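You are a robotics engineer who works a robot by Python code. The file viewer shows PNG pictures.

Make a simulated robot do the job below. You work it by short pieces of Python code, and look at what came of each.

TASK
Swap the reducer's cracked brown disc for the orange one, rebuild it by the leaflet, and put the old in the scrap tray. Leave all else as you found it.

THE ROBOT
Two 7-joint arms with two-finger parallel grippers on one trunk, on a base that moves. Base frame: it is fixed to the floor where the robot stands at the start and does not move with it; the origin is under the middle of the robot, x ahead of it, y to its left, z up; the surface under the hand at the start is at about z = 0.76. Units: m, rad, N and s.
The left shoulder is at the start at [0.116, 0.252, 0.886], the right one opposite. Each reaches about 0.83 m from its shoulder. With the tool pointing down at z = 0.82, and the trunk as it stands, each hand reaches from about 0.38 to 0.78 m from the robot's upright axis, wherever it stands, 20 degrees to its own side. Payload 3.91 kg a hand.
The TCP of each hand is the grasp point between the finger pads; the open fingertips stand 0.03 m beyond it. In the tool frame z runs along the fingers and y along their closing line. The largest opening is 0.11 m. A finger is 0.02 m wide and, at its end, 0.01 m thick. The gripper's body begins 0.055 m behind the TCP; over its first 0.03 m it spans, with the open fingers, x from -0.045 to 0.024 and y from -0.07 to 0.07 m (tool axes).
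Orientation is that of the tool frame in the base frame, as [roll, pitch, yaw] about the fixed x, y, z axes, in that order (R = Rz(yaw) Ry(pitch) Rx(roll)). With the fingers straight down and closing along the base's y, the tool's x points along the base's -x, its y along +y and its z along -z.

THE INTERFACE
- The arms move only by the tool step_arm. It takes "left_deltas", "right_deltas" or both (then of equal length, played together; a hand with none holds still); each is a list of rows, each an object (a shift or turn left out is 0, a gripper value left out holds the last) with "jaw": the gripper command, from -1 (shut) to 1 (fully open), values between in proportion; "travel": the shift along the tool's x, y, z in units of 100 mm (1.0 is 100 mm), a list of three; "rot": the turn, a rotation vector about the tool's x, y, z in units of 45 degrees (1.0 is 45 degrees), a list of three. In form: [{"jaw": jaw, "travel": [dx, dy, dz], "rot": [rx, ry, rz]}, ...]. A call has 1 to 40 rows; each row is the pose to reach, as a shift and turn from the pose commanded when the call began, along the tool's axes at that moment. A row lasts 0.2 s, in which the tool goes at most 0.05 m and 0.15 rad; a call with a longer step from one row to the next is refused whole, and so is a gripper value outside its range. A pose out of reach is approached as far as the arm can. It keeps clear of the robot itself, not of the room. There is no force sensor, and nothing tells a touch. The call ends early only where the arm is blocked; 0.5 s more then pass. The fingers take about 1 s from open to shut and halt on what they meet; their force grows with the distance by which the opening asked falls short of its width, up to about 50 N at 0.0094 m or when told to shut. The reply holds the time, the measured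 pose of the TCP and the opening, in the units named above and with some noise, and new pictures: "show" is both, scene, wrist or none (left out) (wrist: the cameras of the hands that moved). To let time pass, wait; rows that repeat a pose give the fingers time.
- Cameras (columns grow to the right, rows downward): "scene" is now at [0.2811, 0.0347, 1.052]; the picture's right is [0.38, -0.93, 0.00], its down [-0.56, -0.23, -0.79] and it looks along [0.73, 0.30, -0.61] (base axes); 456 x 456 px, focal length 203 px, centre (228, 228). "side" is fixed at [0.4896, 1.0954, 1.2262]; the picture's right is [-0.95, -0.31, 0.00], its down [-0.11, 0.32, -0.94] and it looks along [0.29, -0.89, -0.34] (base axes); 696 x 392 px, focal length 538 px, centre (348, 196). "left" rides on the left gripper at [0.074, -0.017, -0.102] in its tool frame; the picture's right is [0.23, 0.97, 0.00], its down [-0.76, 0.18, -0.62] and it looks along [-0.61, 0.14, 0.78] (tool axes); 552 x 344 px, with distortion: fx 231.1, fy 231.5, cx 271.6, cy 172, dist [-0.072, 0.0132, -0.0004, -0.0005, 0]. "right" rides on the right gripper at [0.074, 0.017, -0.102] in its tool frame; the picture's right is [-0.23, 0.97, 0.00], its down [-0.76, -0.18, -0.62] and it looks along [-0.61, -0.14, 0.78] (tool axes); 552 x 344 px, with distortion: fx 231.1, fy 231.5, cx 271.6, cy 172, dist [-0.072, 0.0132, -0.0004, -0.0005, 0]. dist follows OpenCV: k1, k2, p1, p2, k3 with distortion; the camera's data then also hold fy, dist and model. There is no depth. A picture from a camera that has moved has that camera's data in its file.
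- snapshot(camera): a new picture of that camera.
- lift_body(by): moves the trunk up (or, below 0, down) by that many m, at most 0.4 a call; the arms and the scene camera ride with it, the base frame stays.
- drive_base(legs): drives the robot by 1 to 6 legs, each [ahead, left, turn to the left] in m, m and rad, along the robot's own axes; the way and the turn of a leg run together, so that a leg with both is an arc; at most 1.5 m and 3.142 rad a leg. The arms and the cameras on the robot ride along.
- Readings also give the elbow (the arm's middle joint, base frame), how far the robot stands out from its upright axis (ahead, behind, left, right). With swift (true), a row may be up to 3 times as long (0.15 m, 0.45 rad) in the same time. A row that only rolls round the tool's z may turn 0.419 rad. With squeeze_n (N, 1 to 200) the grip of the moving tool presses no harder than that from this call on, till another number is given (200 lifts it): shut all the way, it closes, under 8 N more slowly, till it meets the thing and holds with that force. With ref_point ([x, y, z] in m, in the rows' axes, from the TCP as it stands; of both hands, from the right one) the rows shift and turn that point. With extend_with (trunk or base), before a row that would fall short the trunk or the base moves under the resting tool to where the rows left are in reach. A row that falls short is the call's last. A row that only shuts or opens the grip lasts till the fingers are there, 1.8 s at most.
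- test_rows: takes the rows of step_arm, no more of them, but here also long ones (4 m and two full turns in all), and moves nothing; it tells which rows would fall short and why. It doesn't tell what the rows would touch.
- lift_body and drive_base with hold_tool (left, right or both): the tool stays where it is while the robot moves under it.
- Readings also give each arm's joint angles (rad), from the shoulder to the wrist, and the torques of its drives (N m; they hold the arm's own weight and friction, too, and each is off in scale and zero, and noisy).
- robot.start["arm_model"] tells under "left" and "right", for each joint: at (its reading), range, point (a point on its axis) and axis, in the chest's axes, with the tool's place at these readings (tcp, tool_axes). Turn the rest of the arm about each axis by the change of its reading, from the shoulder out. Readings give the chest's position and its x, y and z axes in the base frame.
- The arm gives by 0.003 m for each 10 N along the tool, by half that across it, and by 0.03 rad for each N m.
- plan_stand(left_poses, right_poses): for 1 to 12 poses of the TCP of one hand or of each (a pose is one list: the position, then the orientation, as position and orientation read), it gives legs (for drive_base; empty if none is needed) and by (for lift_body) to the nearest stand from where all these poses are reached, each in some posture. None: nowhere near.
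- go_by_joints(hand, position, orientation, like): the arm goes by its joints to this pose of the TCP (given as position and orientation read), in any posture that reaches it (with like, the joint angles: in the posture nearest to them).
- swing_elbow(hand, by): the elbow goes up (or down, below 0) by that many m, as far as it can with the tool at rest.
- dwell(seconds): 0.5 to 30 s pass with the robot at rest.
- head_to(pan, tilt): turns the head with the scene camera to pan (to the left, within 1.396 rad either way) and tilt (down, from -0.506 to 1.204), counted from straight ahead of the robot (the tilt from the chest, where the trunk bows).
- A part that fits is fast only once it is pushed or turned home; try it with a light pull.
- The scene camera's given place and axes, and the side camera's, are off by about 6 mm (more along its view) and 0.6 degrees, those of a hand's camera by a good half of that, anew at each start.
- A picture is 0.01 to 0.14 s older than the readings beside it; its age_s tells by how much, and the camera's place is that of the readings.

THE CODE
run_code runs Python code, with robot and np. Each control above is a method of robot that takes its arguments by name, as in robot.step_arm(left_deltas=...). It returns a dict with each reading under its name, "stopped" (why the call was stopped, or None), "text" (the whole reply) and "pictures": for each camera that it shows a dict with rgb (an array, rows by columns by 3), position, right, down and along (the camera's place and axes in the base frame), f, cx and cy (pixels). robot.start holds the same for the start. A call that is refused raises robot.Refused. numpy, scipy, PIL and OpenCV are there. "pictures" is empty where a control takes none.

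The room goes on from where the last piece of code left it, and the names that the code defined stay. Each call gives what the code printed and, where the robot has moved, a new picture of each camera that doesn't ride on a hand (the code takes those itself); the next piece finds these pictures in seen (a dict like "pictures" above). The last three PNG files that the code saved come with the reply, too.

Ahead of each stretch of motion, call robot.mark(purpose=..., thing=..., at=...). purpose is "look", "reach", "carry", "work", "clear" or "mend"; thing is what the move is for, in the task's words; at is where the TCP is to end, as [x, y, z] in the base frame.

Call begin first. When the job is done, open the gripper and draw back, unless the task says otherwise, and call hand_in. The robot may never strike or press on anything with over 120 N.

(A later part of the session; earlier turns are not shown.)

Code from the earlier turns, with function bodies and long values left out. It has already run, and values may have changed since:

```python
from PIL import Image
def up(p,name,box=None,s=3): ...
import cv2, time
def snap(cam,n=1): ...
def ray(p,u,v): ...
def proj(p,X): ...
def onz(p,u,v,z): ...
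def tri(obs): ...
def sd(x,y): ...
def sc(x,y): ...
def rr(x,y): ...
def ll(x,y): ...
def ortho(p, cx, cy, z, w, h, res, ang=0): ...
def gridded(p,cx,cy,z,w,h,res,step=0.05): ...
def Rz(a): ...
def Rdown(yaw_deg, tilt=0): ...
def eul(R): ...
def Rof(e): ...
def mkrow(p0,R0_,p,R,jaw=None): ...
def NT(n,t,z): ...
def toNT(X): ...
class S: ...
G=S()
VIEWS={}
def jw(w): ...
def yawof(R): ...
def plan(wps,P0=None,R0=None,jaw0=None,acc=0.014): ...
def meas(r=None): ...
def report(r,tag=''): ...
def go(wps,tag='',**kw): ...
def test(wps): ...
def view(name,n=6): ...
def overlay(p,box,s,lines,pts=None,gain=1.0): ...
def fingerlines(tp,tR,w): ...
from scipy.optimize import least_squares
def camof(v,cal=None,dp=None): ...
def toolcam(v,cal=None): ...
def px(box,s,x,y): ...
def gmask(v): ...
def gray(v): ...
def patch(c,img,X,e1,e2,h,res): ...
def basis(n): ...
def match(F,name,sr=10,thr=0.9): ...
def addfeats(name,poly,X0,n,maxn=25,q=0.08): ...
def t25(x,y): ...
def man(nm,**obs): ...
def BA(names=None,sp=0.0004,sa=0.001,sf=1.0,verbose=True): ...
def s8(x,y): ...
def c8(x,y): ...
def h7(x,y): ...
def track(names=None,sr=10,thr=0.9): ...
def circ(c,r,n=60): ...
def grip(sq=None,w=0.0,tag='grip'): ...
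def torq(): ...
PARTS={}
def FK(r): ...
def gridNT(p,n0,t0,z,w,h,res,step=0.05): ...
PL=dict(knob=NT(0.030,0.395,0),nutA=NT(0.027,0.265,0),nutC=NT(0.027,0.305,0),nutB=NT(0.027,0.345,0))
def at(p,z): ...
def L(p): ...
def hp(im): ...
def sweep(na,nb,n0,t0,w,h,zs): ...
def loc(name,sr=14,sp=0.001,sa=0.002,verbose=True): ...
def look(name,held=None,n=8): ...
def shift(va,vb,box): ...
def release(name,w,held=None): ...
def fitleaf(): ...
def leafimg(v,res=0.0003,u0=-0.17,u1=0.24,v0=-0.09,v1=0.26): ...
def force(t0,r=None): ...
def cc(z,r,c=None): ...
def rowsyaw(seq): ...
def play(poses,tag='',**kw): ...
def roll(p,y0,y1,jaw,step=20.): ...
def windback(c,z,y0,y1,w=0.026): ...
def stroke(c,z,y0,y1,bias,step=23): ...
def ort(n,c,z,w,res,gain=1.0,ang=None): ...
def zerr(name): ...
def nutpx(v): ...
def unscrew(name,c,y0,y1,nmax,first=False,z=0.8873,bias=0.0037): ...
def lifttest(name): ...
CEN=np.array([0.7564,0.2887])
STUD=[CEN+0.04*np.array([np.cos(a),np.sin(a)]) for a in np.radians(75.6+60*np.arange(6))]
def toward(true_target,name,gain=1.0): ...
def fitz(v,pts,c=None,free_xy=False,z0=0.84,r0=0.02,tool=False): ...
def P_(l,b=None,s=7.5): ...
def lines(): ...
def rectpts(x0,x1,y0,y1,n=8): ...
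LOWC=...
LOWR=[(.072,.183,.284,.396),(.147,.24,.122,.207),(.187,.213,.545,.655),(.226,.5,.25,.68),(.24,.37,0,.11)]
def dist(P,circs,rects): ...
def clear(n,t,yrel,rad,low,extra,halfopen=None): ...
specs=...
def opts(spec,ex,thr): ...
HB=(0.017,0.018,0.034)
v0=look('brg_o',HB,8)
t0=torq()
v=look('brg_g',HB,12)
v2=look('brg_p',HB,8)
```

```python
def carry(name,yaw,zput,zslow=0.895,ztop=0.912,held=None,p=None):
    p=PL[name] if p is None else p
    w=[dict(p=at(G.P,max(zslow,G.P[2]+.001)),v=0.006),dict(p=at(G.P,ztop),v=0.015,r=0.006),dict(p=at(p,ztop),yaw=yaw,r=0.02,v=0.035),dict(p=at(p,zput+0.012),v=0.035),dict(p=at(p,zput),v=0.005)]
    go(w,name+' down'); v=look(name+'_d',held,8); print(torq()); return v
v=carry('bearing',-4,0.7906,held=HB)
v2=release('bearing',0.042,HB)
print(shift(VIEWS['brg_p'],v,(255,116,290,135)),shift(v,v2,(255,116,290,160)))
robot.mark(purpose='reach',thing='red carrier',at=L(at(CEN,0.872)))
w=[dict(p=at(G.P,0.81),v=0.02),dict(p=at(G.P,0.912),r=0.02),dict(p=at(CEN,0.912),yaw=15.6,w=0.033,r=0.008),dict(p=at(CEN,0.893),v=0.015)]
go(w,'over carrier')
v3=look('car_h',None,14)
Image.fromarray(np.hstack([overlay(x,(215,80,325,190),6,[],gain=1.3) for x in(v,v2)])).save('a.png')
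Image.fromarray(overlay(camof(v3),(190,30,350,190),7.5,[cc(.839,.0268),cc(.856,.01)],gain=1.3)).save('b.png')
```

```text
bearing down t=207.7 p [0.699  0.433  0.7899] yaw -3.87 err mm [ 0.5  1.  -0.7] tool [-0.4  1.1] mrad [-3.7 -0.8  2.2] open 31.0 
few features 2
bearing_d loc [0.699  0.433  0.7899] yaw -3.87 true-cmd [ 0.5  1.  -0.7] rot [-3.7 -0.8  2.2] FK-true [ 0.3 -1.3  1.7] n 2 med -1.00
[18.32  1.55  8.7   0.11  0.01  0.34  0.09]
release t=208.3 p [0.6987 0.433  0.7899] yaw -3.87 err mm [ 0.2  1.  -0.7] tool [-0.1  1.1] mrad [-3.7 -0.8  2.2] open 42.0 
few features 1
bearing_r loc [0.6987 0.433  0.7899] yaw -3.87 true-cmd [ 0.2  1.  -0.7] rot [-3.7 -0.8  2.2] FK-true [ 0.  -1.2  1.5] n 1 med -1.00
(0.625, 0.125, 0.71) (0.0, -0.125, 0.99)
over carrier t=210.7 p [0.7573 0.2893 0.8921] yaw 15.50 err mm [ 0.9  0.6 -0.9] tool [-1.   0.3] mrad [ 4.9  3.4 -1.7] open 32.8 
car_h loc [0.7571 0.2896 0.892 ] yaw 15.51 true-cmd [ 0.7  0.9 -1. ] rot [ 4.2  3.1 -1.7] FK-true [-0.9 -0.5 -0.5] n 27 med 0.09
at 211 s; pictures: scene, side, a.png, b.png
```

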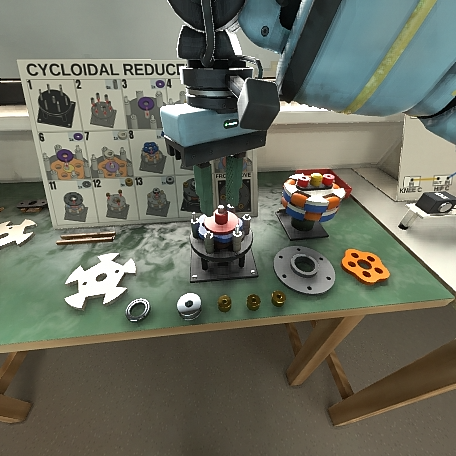

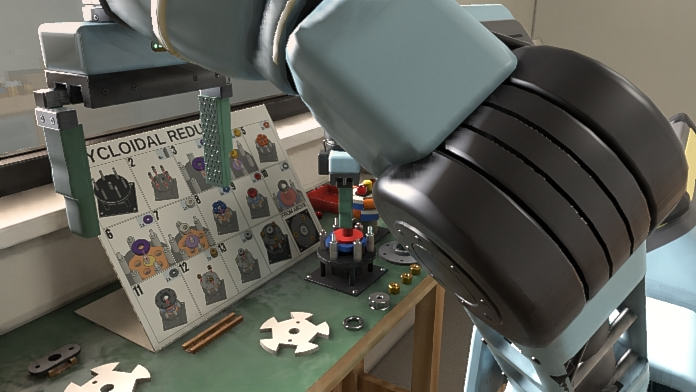

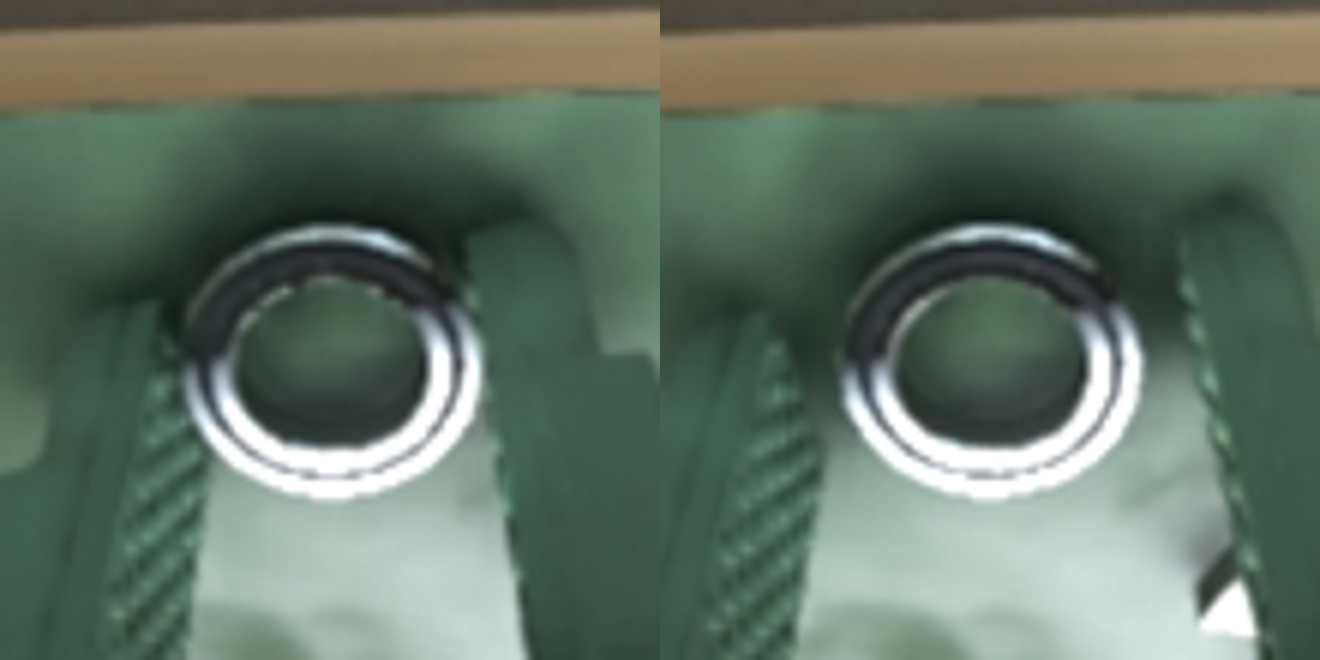

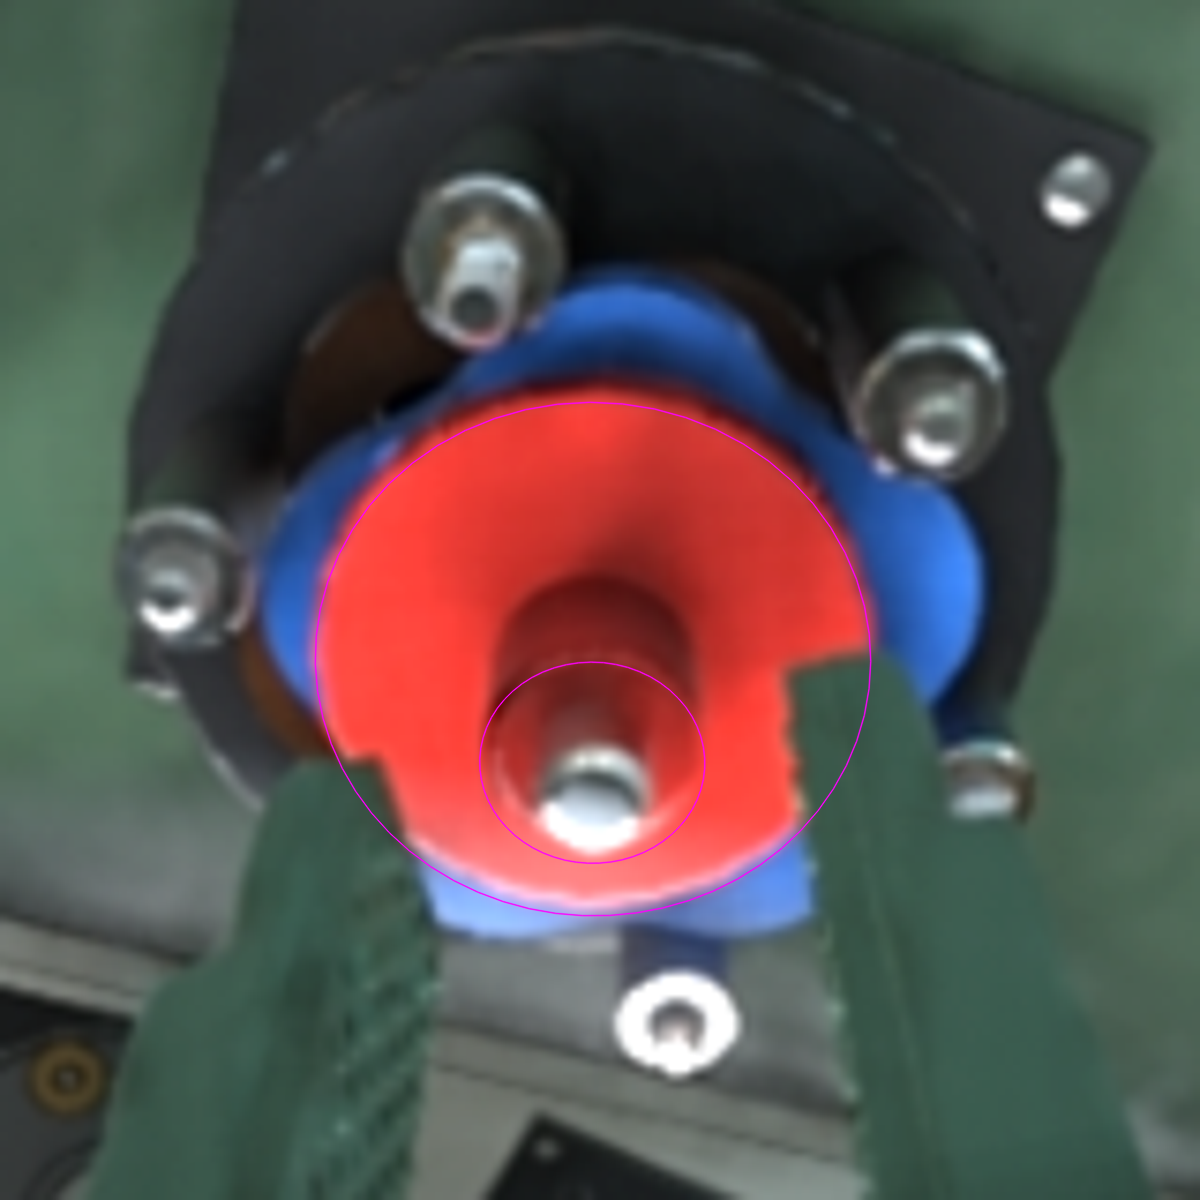

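```python
HR=(0.028,0.012,0.062)
go([dict(p=toward([0.7560,0.2888,0.8718],'car_h'),v=0.008)],'down')
v0=look('car_o',None,8)
grip(35); t0=torq()
v=look('car_g',HR,12)
PARTS['carrier']=dict(label='red carrier',g='car_g',w=G.last['right_opening'])
robot.mark(purpose='carry',thing='red carrier',at=L(at(PL['carrier'],0.82)))
go([dict(p=G.P+[0.0005,0.0005,0.028],v=0.005)],'lift'); v2=look('car_p',HR,12); print(force(t0))
Image.fromarray(np.hstack([overlay(x,(195,45,345,200),4.6,[],gain=1.3) for x in(camof(v),camof(v2))])).save('a.png')
Sc=snap('side',12);Cc=snap('scene',12)
Image.fromarray(np.hstack([overlay(Sc,(312,195,382,280),10,[],gain=1.4),overlay(Cc,(185,180,255,265),10,[])])).save('b.png')
```

```text
down t=211.7 p [0.7563 0.2874 0.8726] yaw 15.50 err mm [ 1.  -0.5 -0.2] tool [-0.8 -0.8] mrad [ 2.9  2.9 -1.7] open 32.8 
car_o loc [0.7567 0.288  0.872 ] yaw 15.52 true-cmd [ 1.4  0.1 -0.8] rot [ 3.1  2.4 -1.4] FK-true [-0.6  0.7 -1.5] n 28 med 0.09
grip t=213.0 p [0.7561 0.2874 0.8729] yaw 15.50 err mm [ 0.8 -0.5  0.1] tool [-0.6 -0.7] mrad [ 2.9  2.9 -1.7] open 18.5 
car_g loc [0.7564 0.2879 0.8725] yaw 15.52 true-cmd [ 1.1  0.  -0.3] rot [ 2.7  2.2 -1.4] FK-true [-1.   1.2 -1.2] n 27 med 0.12
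lift t=214.7 p [0.7549 0.2901 0.8996] yaw 15.50 err mm [-0.9  1.7 -1.2] tool [0.4 1.8] mrad [ 2.9  2.9 -1.7] open 18.5 
car_p loc [0.7557 0.2898 0.8997] yaw 15.47 true-cmd [-0.1  1.4 -1. ] rot [ 3.1  2.1 -2.3] FK-true [-0.6  0.7 -1.6] n 26 med 0.13
[-0.7 -0.6  1.3]
at 215 s; pictures: scene, side, a.png, b.png
```

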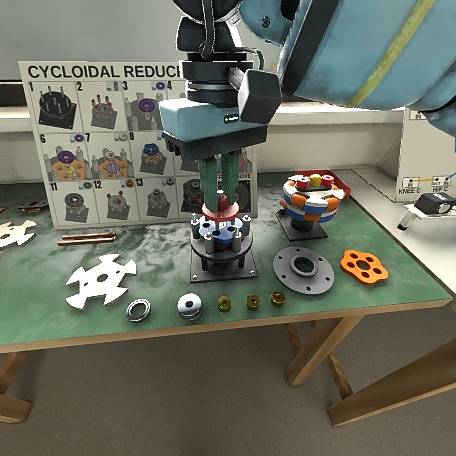

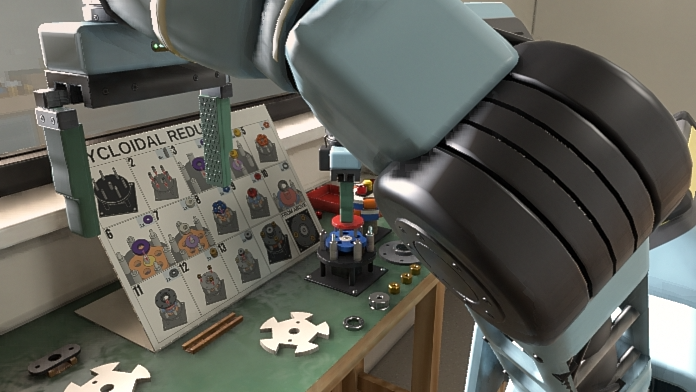

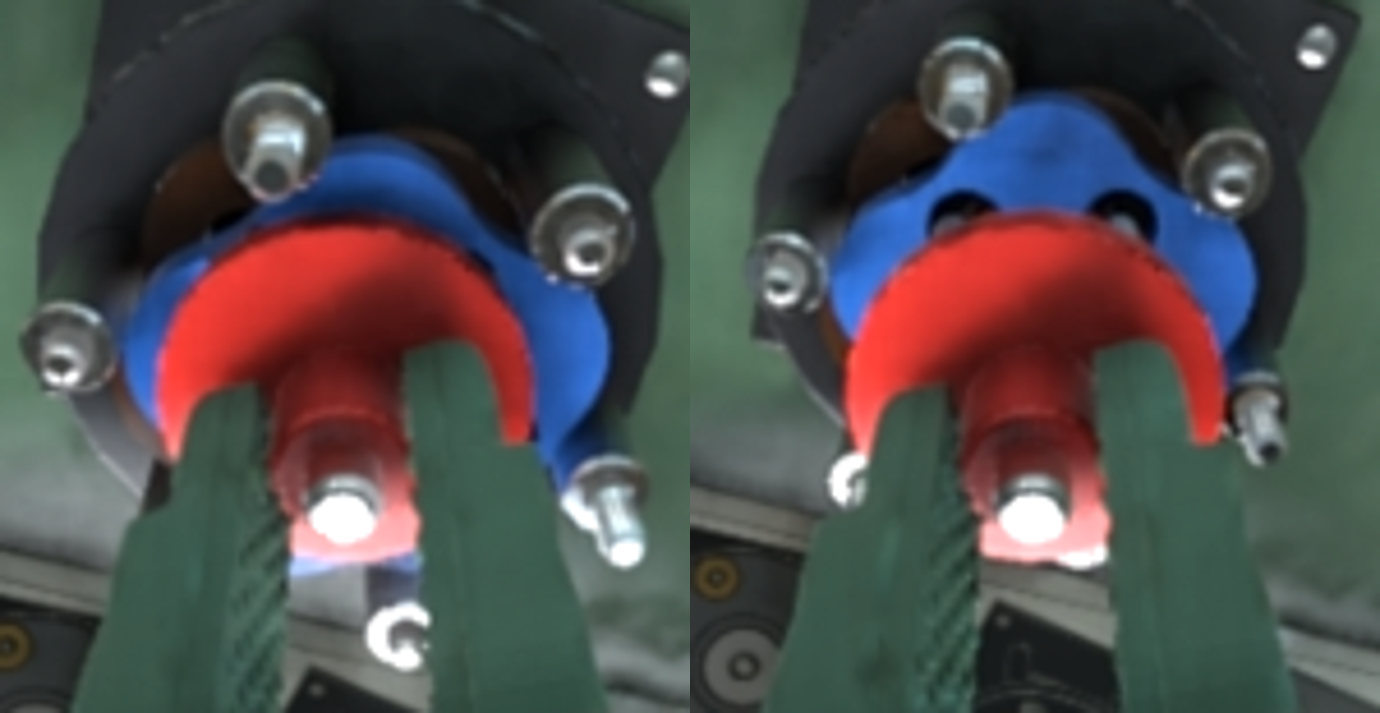

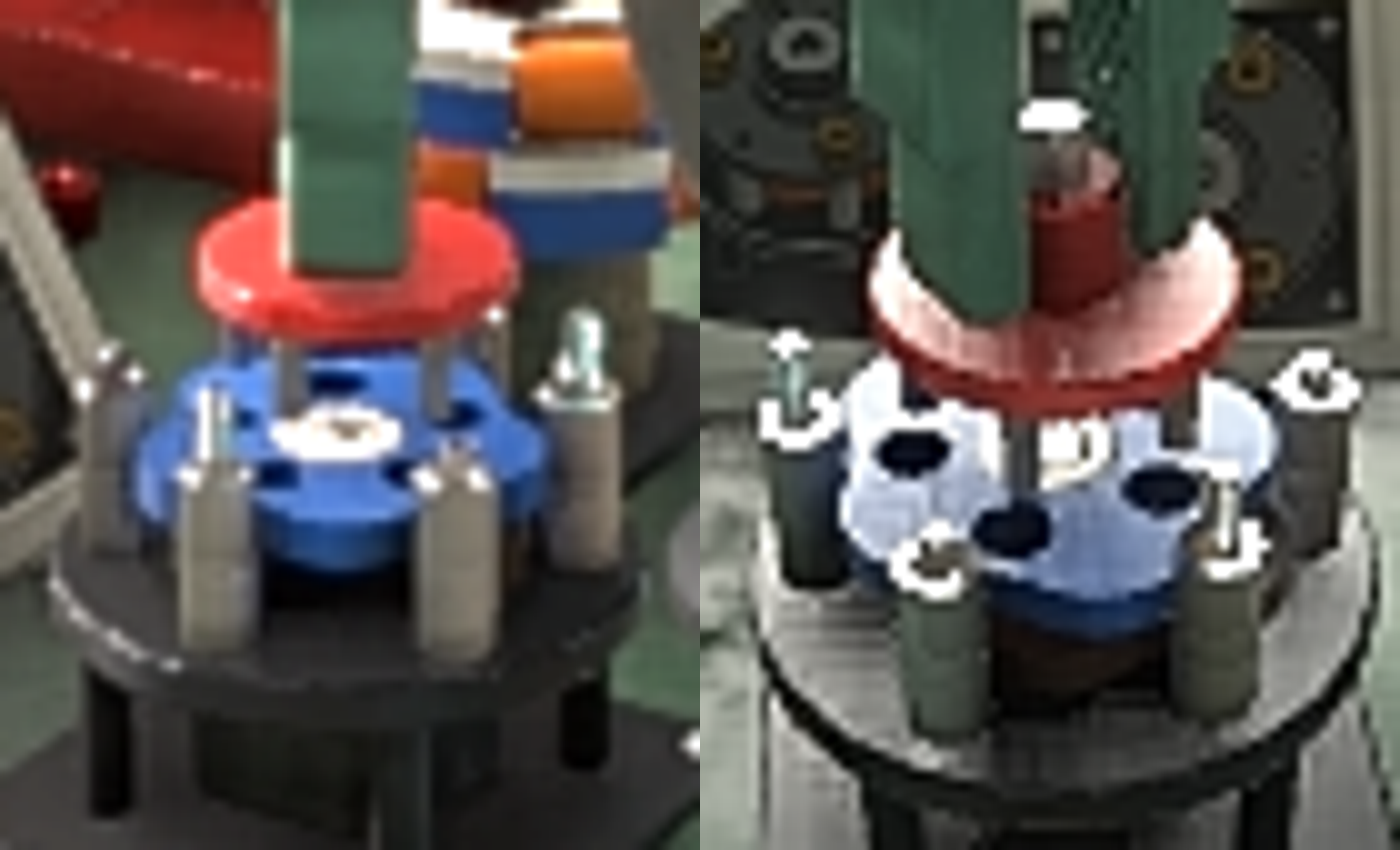

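```python
v=carry('carrier',-14,0.8145,zslow=0.902,ztop=0.930,held=HR)
print(force(VIEWS['bearing_d']['tq']))
Sc2=snap('side',12);Cc2=snap('scene',12)
Image.fromarray(np.hstack([overlay(Sc2,(280,230,350,320),10,[],gain=1.4),overlay(Cc2,(120,225,190,315),10,[])])).save('b.png')
up(v,'a.png',None,2.5)
```

```text
carrier down t=217.5 p [0.7647 0.39   0.8164] yaw -13.96 err mm [-1.5  0.7  1.9] tool [1.6 0.3] mrad [ 3.5 -0.9  0.8] open 18.5 
carrier_d loc [0.7648 0.3895 0.8168] yaw -13.80 true-cmd [-1.4  0.2  2.3] rot [2.1 0.7 3.4] FK-true [ 0.2  0.3 -1.3] n 28 med 0.14
[19.26  1.77  7.34  0.55 -0.09  0.47  0.12]
[ 0.1 -0.9 -0.2]
at 217 s; pictures: scene, side, b.png, a.png
```

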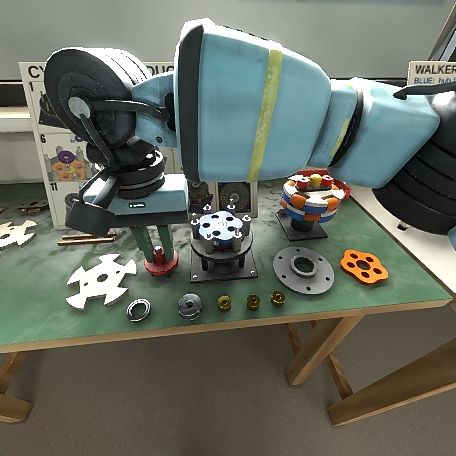

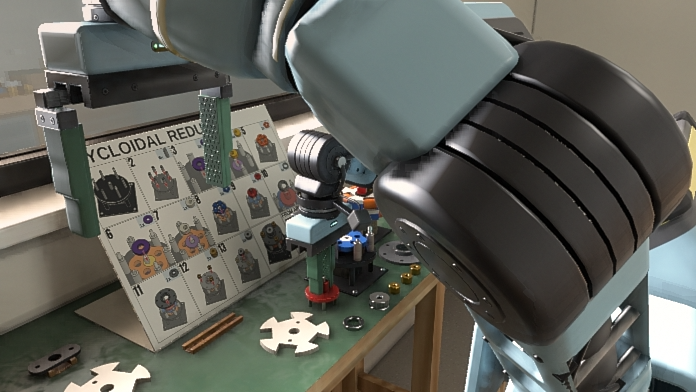

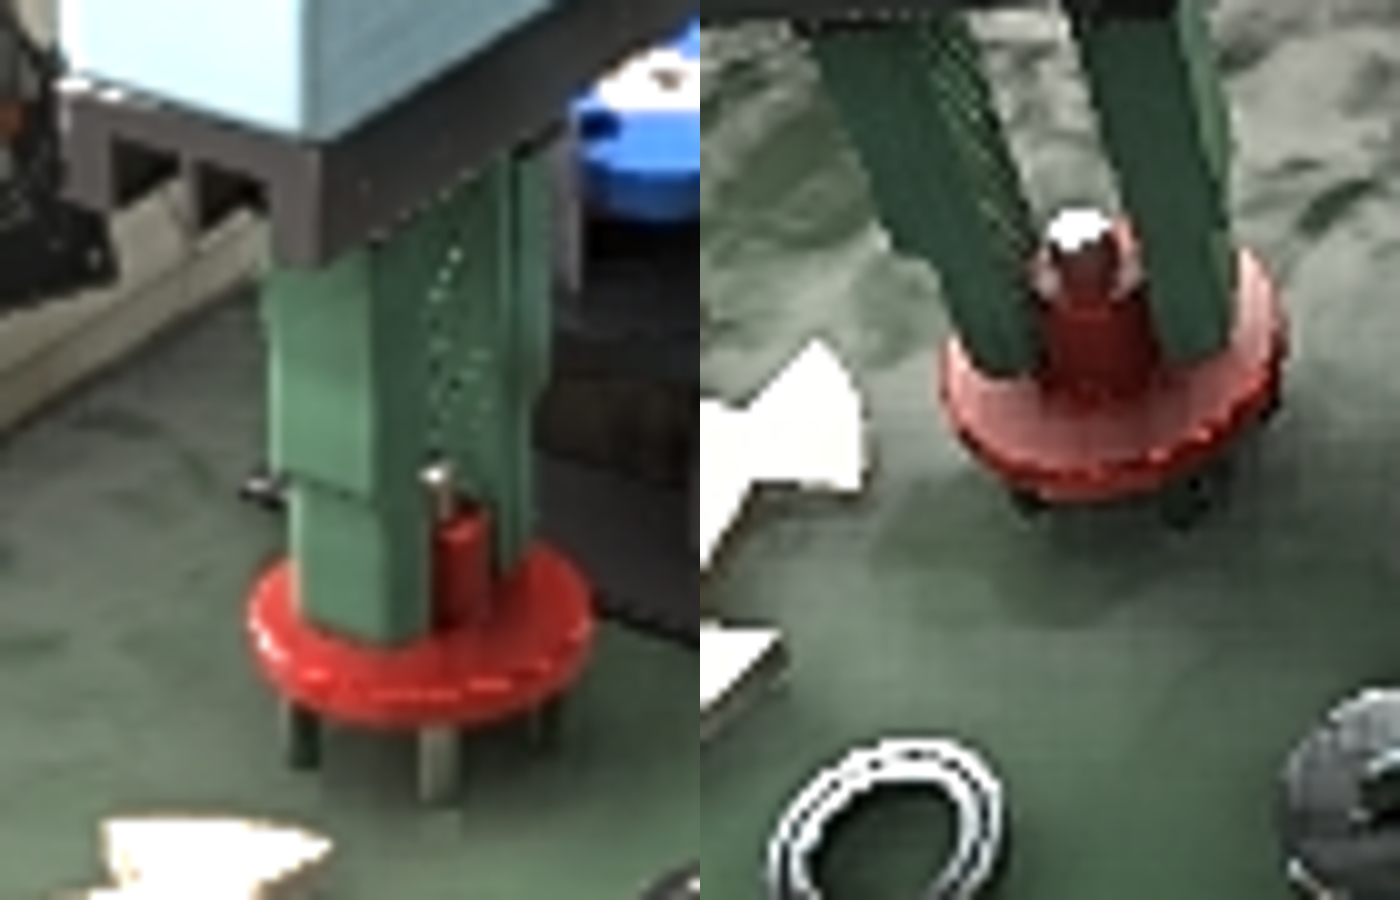

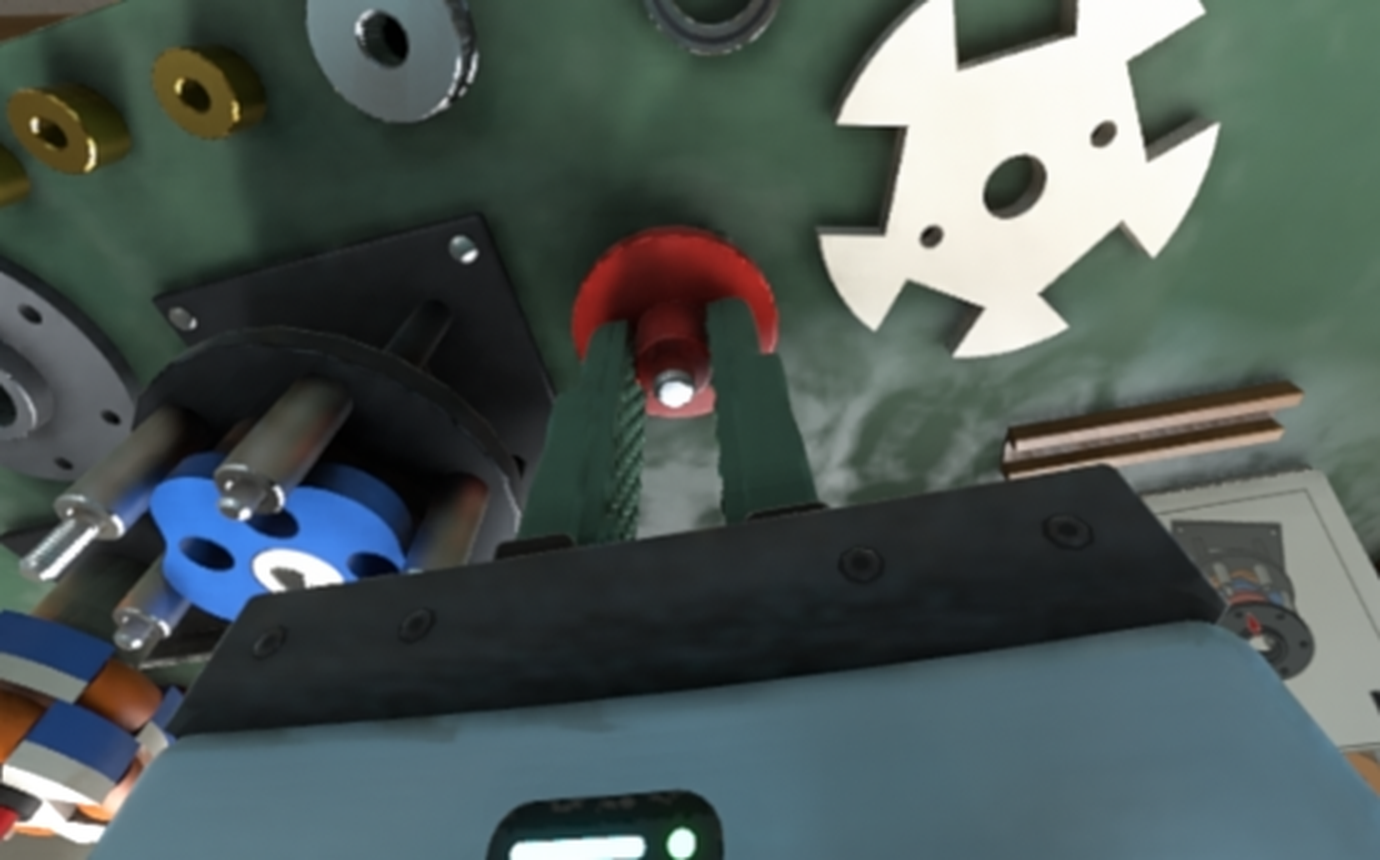

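```python
v2=release('carrier',0.031,HR)
Sc3=snap('side',12)
robot.mark(purpose='reach',thing='blue disc',at=L(at(CEN,0.857)))
w=[dict(p=at(G.P,0.86),v=0.02),dict(p=at(G.P,0.905),r=0.015),dict(p=at(CEN,0.905),yaw=15.6,w=0.080,r=0.006),dict(p=at(CEN,0.893),v=0.015)]
go(w,'over blue')
v3=look('blue_h',None,16)
Image.fromarray(overlay(camof(v3),(190,30,350,190),7.5,[],gain=1.2)).save('b.png')
def ortgrid(n,c,z,w,res,gain=1.0,ang=0.,circles=()):
    im=np.ascontiguousarray(ort(n,c,z,w,res,gain,ang));N=im.shape[0]
    a=np.array([np.cos(ang),np.sin(ang)]);r=np.array([np.sin(ang),-np.cos(ang)])
    for cx,rad in circles:
        d=np.array(cx[:2])-np.array(c[:2]);cv2.circle(im,(int(round((N/2+d@r/res)*16)),int(round((N/2-d@a/res)*16))),int(rad/res*16),(255,0,255),1,cv2.LINE_AA,4)
    return im
Image.fromarray(ortgrid('blue_h',CEN,0.8325,0.11,0.0001,1.2,0,[(CEN,.004)]+[(s,.0062) for s in STUD])).save('a.png')
Image.fromarray(np.hstack([overlay(x,(295,270,350,320),10,[],gain=1.4) for x in(Sc2,Sc3)])).save('c.png')
```

```text
release t=218.0 p [0.7636 0.3893 0.8144] yaw -13.96 err mm [-2.6 -0.  -0.1] tool [ 2.5 -0.6] mrad [ 3.5 -0.9  0.8] open 30.5 
carrier_r loc [0.7647 0.3893 0.8147] yaw -13.83 true-cmd [-1.5 -0.   0.2] rot [1.8 0.5 3. ] FK-true [-0.4  1.3 -1.6] n 28 med 0.14
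over blue t=220.4 p [0.7556 0.2893 0.8925] yaw 15.73 err mm [-0.8  0.6 -0.5] tool [0.6 0.8] mrad [-0.8  0.8  2.3] open 80.3 
blue_h loc [0.7558 0.2893 0.8927] yaw 15.65 true-cmd [-0.6  0.6 -0.3] rot [-1.5  0.2  0.8] FK-true [-0.6  0.4 -1.9] n 28 med 0.13
at 220 s; pictures: scene, side, b.png, a.png, c.png
```

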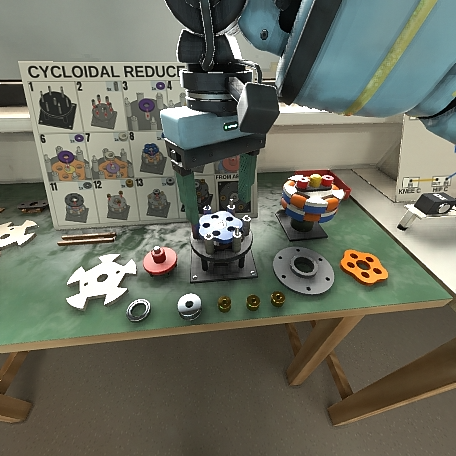

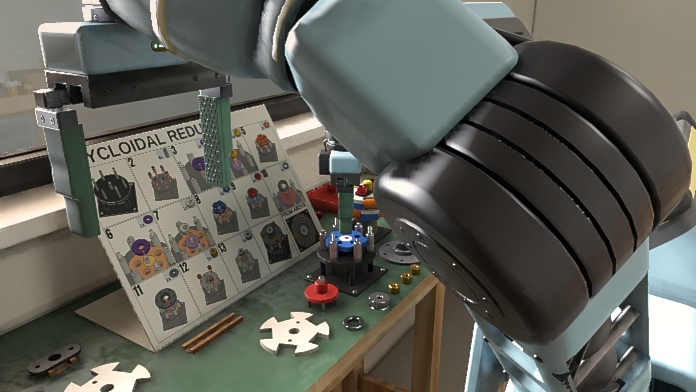

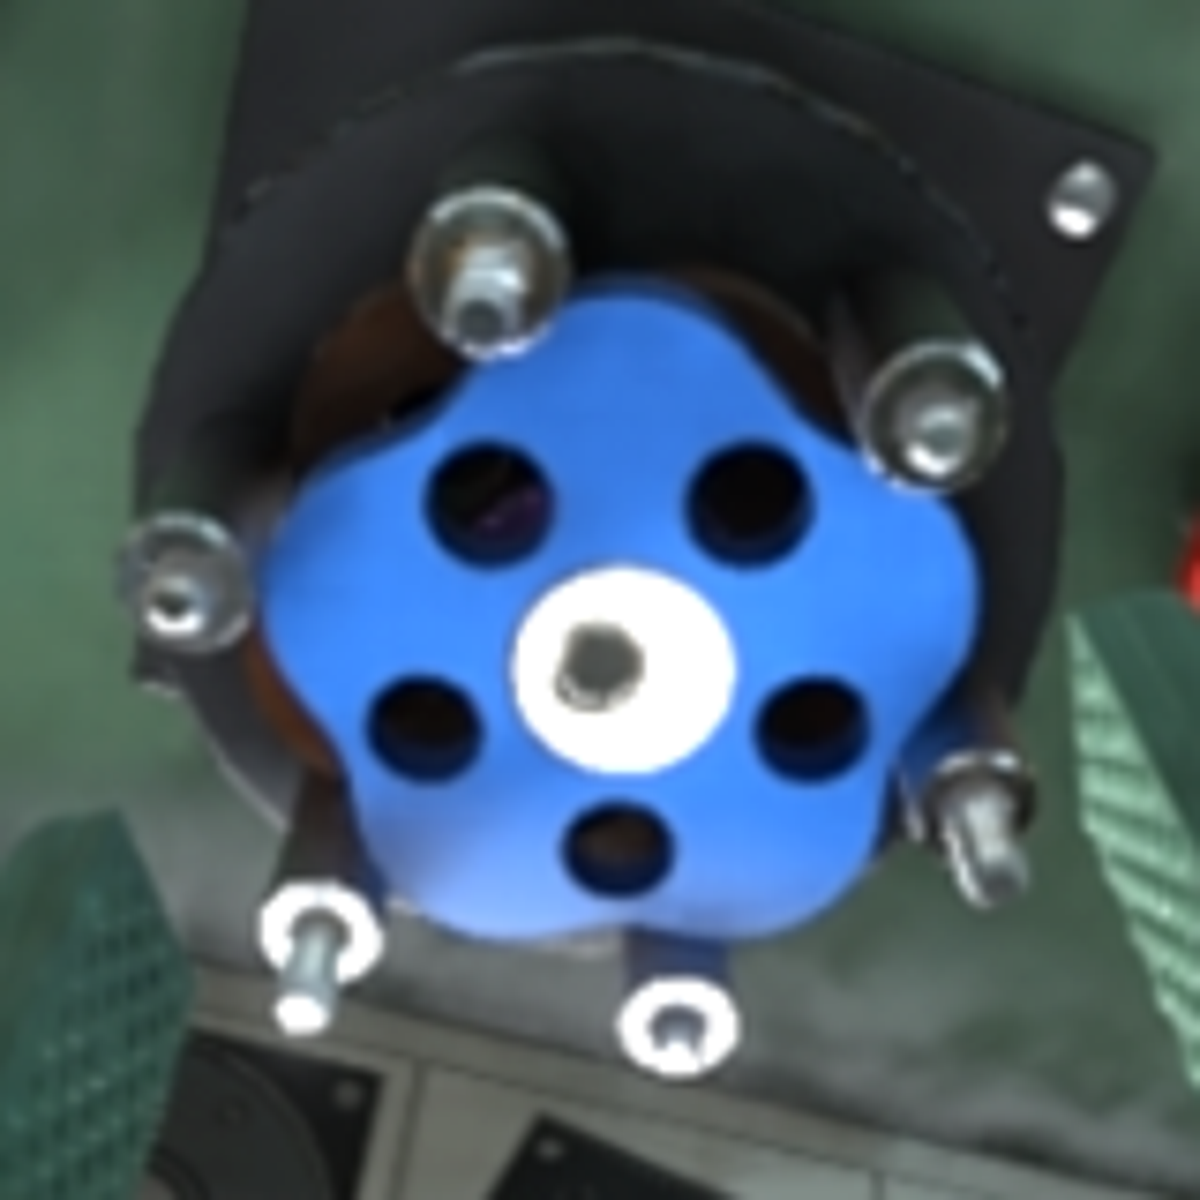

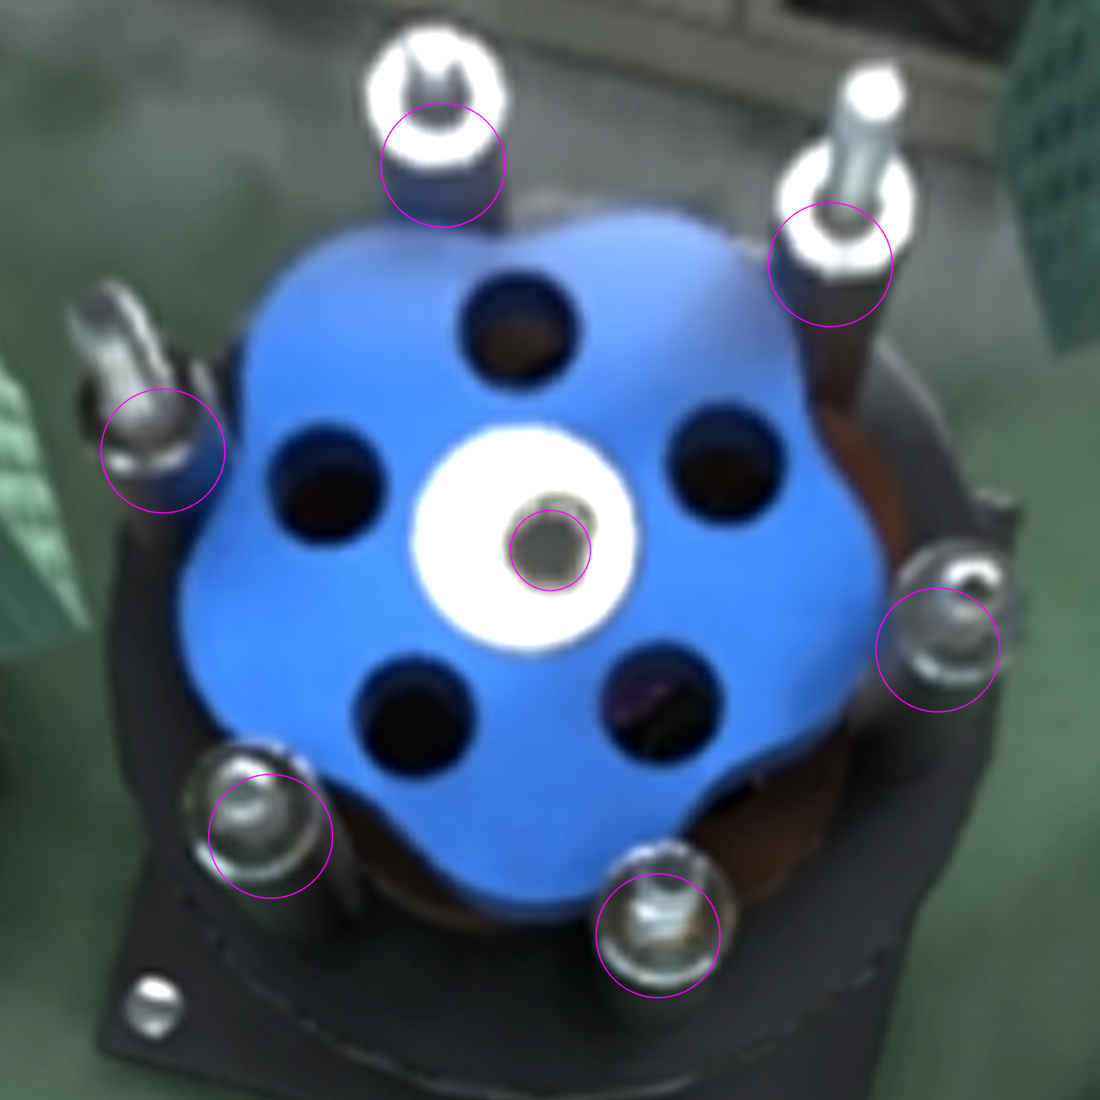

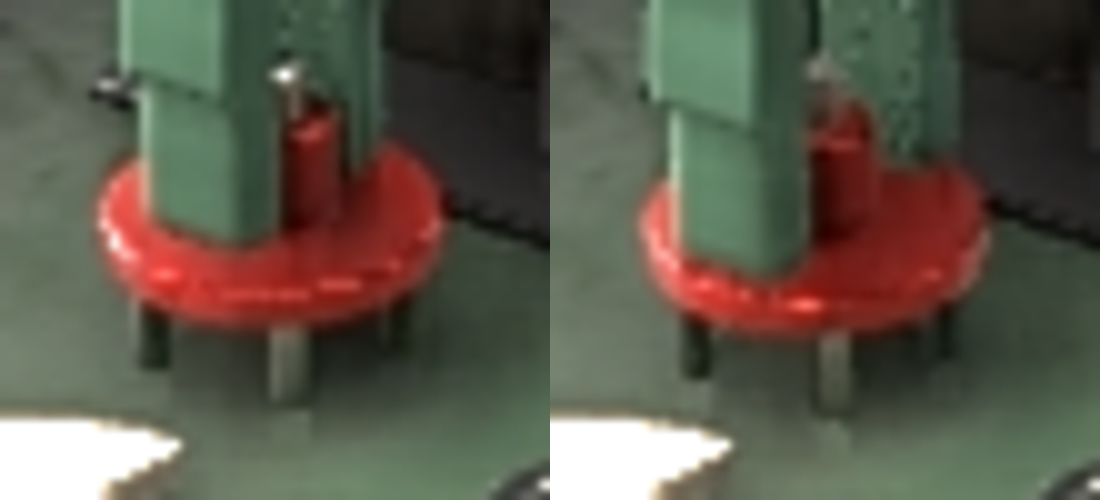

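```python
def profile(n=120,R=.04,e=.0025,rr=.0066):
    t=np.linspace(0,2*np.pi,n,endpoint=False)
    P=np.c_[R*np.cos(t)-e*np.cos(6*t),R*np.sin(t)-e*np.sin(6*t)]
    T=np.c_[-R*np.sin(t)+6*e*np.sin(6*t),R*np.cos(t)-6*e*np.cos(6*t)];T/=np.linalg.norm(T,axis=1)[:,None]
    N=np.c_[T[:,1],-T[:,0]];return P-rr*N,N      # valley at angle 0
def ring(c,r,n,sign=1):
    a=np.linspace(0,2*np.pi,n,endpoint=False);N=np.c_[np.cos(a),np.sin(a)];return np.array(c)+r*N,N*sign
def discmodel(outer=True,bore=False,Rh=.021,rh=.006):
    L_=[ring(Rh*np.array([np.cos(a),np.sin(a)]),rh,20,-1) for a in np.radians(72*np.arange(5))]
    if outer: L_.append(profile())
    if bore: L_.append(ring((0,0),.0113,30,-1))
    return np.vstack([l[0] for l in L_]),np.vstack([l[1] for l in L_]),np.concatenate([[i]*len(l[0]) for i,l in enumerate(L_)])
def R2(a): return np.array([[np.cos(a),-np.sin(a)],[np.sin(a),np.cos(a)]])
def place(P,x): return np.c_[P@R2(x[3]).T+x[:2],np.full(len(P),x[2])]
def edges(cam,ch,mask,P,N,x,sr,sign=1,gmin=4):
    X=place(P,x);Nw=np.c_[N@R2(x[3]).T,np.zeros(len(N))];s=np.arange(-sr,sr+1e-9,.0001)
    q=proj(cam,(X[:,None]+s[None,:,None]*Nw[:,None]).reshape(-1,3)).reshape(len(P),len(s),2).astype(np.float32)
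    I=cv2.remap(ch,q[...,0],q[...,1],cv2.INTER_CUBIC);M=cv2.remap(mask,q[...,0],q[...,1],cv2.INTER_NEAREST).min(1)>0
    from scipy.ndimage import gaussian_filter1d
    g=-gaussian_filter1d(I,3,axis=1,order=1,mode='nearest')*10; g=np.abs(g) if sign==0 else g*sign
    k=g.argmax(1);gm=g.max(1);ok=M&(k>1)&(k<len(s)-2)&(gm>gmin)
    return ok,q[np.arange(len(P)),k].astype(float),gm
def rays(cam,q):
    K=np.array([[cam['f'],0,cam['cx']],[0,cam['fy'],cam['cy']],[0,0,1]])
    u=cv2.undistortPointsIter(q.reshape(-1,1,2).astype(float),K,np.array(cam['dist']),None,None,(3,30,1e-9))[:,0]
    return u[:,:1]*cam['right']+u[:,1:]*cam['down']+cam['along']
def fitshape(cams,model,x0,chan,free=(0,1,3),sr=.002,sign=1,gmin=6,grow=True,verbose=True):
    P,N,gid=model;x=np.array(x0,float);ng=gid.max()+1;gr=np.zeros(2)
    ish=(gid==ng-1).astype(int) if ng>1 else np.zeros(len(gid),int)
    for it,s_ in enumerate((sr,sr*.7,.0012)):
        ob=[]
        for cam in cams:
            vv=dict(cam);vv.pop('held',None);ok,q,gm=edges(cam,chan(cam['rgb'].astype(np.float32)),gmask(vv) if 'mask' not in cam else cam['mask'],P,N,x,s_,sign,gmin)
            ob.append((cam['position'],rays(cam,q[ok]),ok))
        def f(y):
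            xx=x.copy();xx[list(free)]=y[:len(free)];out=[]
            for o,D,ok in ob:
                W=(o+D*((xx[2]-o[2])/D[:,2])[:,None])[:,:2];Lc=(W-xx[:2])@R2(xx[3])
                out.append((((Lc-P[ok])*N[ok]).sum(1)-y[len(free):][ish[ok]])*1000)
            return np.r_[np.concatenate(out),y[len(free):]*(100 if grow else 1e5)]
        s=least_squares(f,np.r_[x[list(free)],gr],loss='cauchy',f_scale=.15,x_scale=1e-3);x[list(free)]=s.x[:len(free)];gr=s.x[len(free):]
    if verbose: print('fit xyz',np.round(x[:3],5),'ang %.2f'%np.degrees(x[3]),'grow',np.round(gr*1000,2),'n',[int(o[2].sum()) for o in ob],'med %.2f'%np.median(np.abs(s.fun)))
    return x
def mlines(model,x):
    P,N,g=model;X=place(P,x);return [np.vstack([X[g==i],X[g==i][:1]]) for i in range(g.max()+1)]
BLUE=lambda a:a[...,2]-0.5*a[...,0]
DM=discmodel()
x0=[CEN[0]+.0008,CEN[1]+.002,.833,np.radians(2.9)]
xb=fitshape([camof(VIEWS['blue_h']),camof(VIEWS['carrier_d']),camof(VIEWS['carrier_r'])],DM,x0,BLUE,(0,1,2,3))
print((xb[:2]-CEN)*1000)
Image.fromarray(overlay(camof(VIEWS['blue_h']),(205,50,335,170),8,mlines(DM,xb),gain=1.2)).save('a.png')
xl=xb-[0,0,.008,0]
Image.fromarray(overlay(camof(VIEWS['carrier_r']),(30,130,200,260),7,mlines(DM,xb)+mlines(DM,xl)[-1:],gain=1.6)).save('b.png')
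Image.fromarray(overlay(camof(VIEWS['cov_d']),(440,120,552,270),7,mlines(DM,xb)+mlines(DM,xl)[-1:],gain=1.6)).save('c.png')
```

```text
fit xyz [0.7571 0.2908 0.8336] ang 3.07 grow [-0.07 -0.26] n [220, 100, 92] med 0.24
[0.6699 2.0764]
at 220 s; pictures: a.png, b.png, c.png
```

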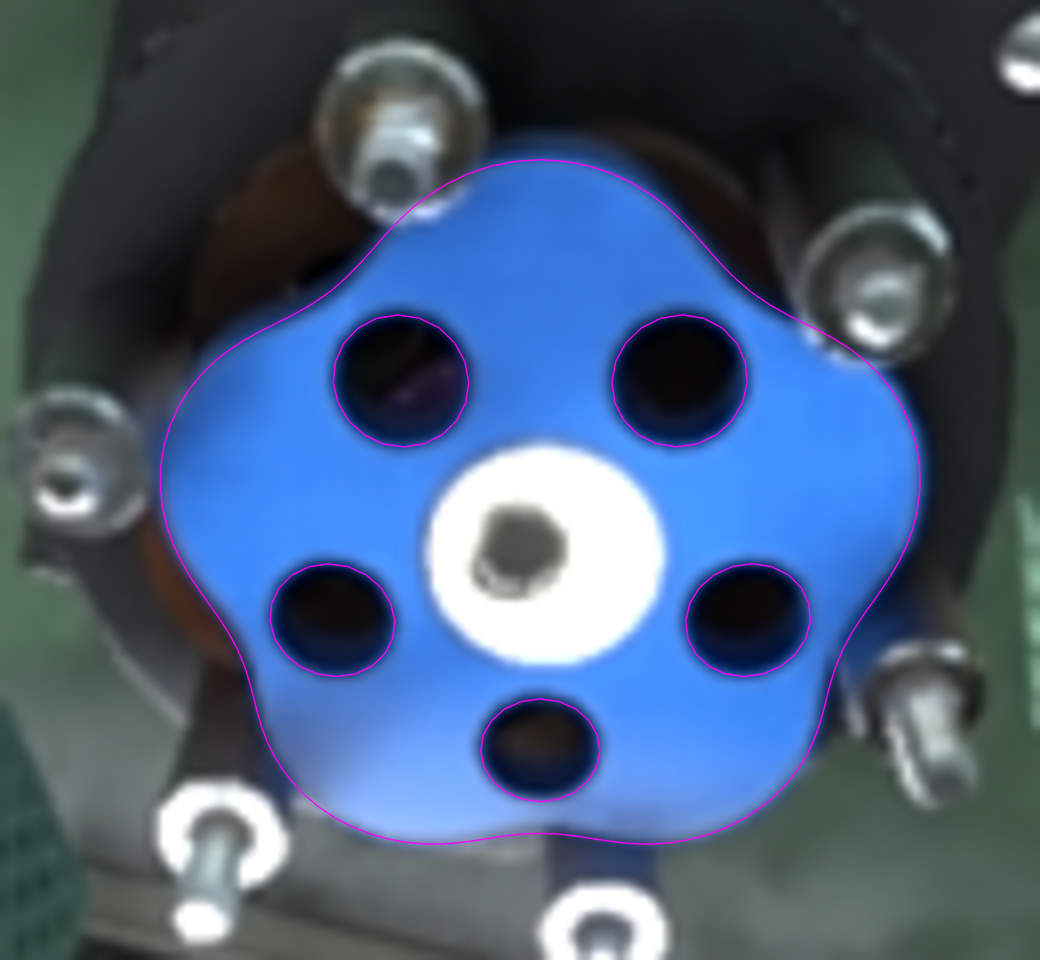

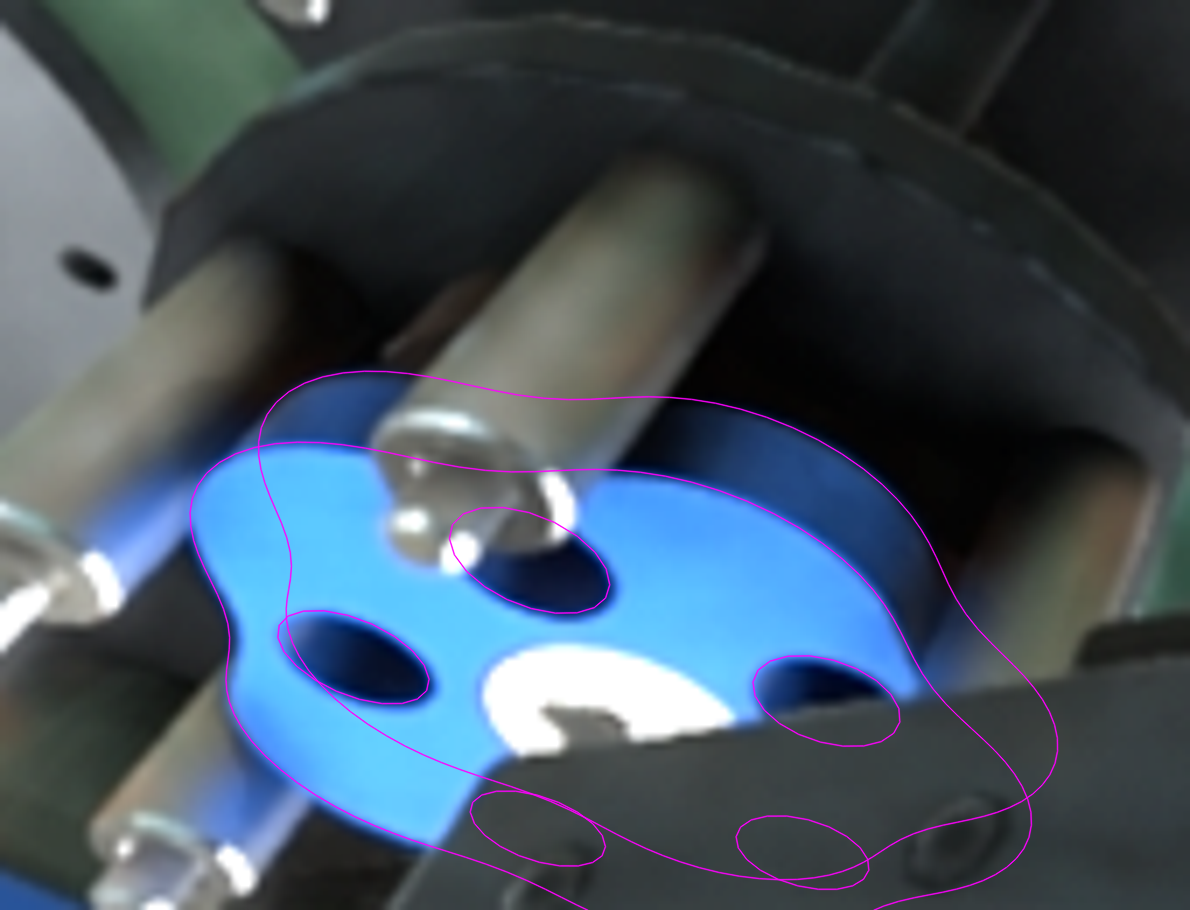

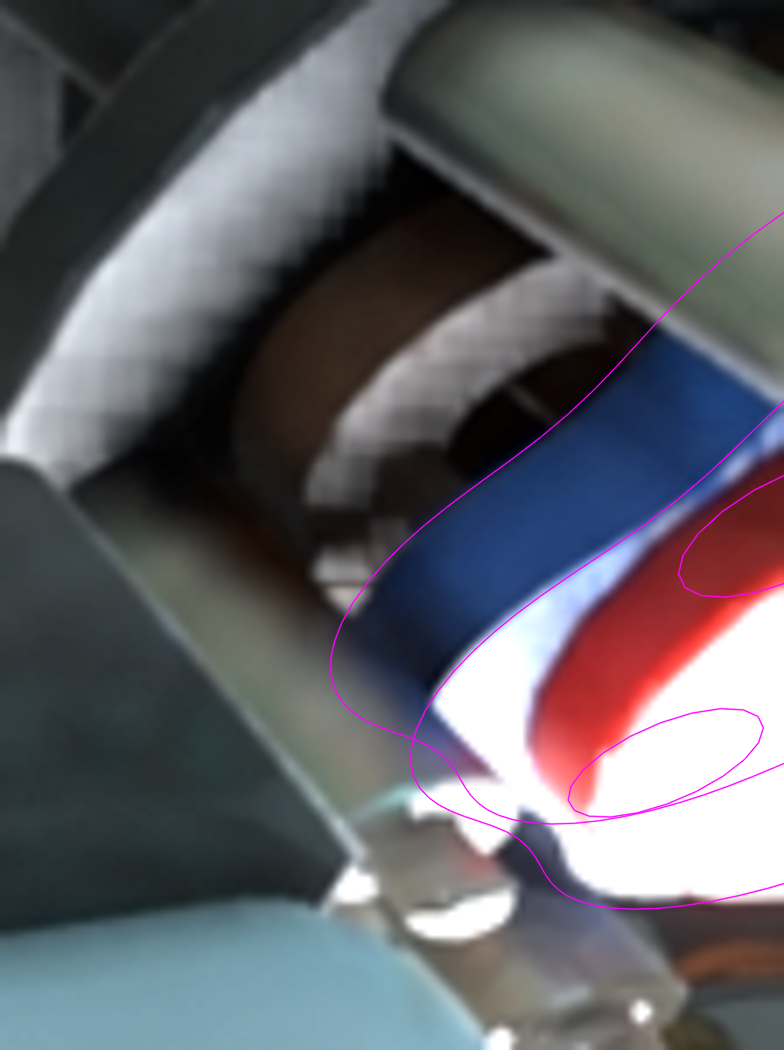

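```python
def gripcentre(x,yaw,lat0):
    P=place(profile(720)[0],x)[:,:2]-np.array(lat0[:2]);a=np.radians(yaw);ah=np.array([np.cos(a),np.sin(a)]);u=np.array([-np.sin(a),np.cos(a)])
    m=np.abs(P@ah)<=.0097;s=P[m]@u;return np.array(lat0[:2])+u*(s.max()+s.min())/2,s.max()-s.min()
gB,wB=gripcentre(xb,17.5,CEN);print(gB,wB)
go([dict(p=toward(at(gB,0.8560),'blue_h')*[1,1,0]+[0,0,0.872],yaw=17.5,w=0.077,v=0.015),dict(p=toward(at(gB,0.8560),'blue_h')+[-0.0004,0,0.0003],v=0.006)],'down')
v0=look('blue_o',None,10)
xb2=fitshape([camof(v0)],DM,xb,BLUE)
up(v0,'a.png',(150,40,400,220),5.5)
up(snap('side',8),'b.png',(310,200,390,280),12)
```

```text
[0.7554 0.2918] 0.06876981696541228
down t=221.8 p [0.7538 0.291  0.857 ] yaw 17.51 err mm [-1.8 -0.2  0.4] tool [1.7 0.4] mrad [-5.   0.5  0.2] open 77.2 
blue_o loc [0.7542 0.2915 0.8566] yaw 17.48 true-cmd [-1.4  0.4 -0. ] rot [-5.1  0.2 -0.4] FK-true [-0.8  0.7 -1.3] n 20 med 0.09
fit xyz [0.757  0.2908 0.8336] ang 2.93 grow [-0.07 -0.17] n [198] med 0.17
at 222 s; pictures: scene, side, a.png, b.png
```

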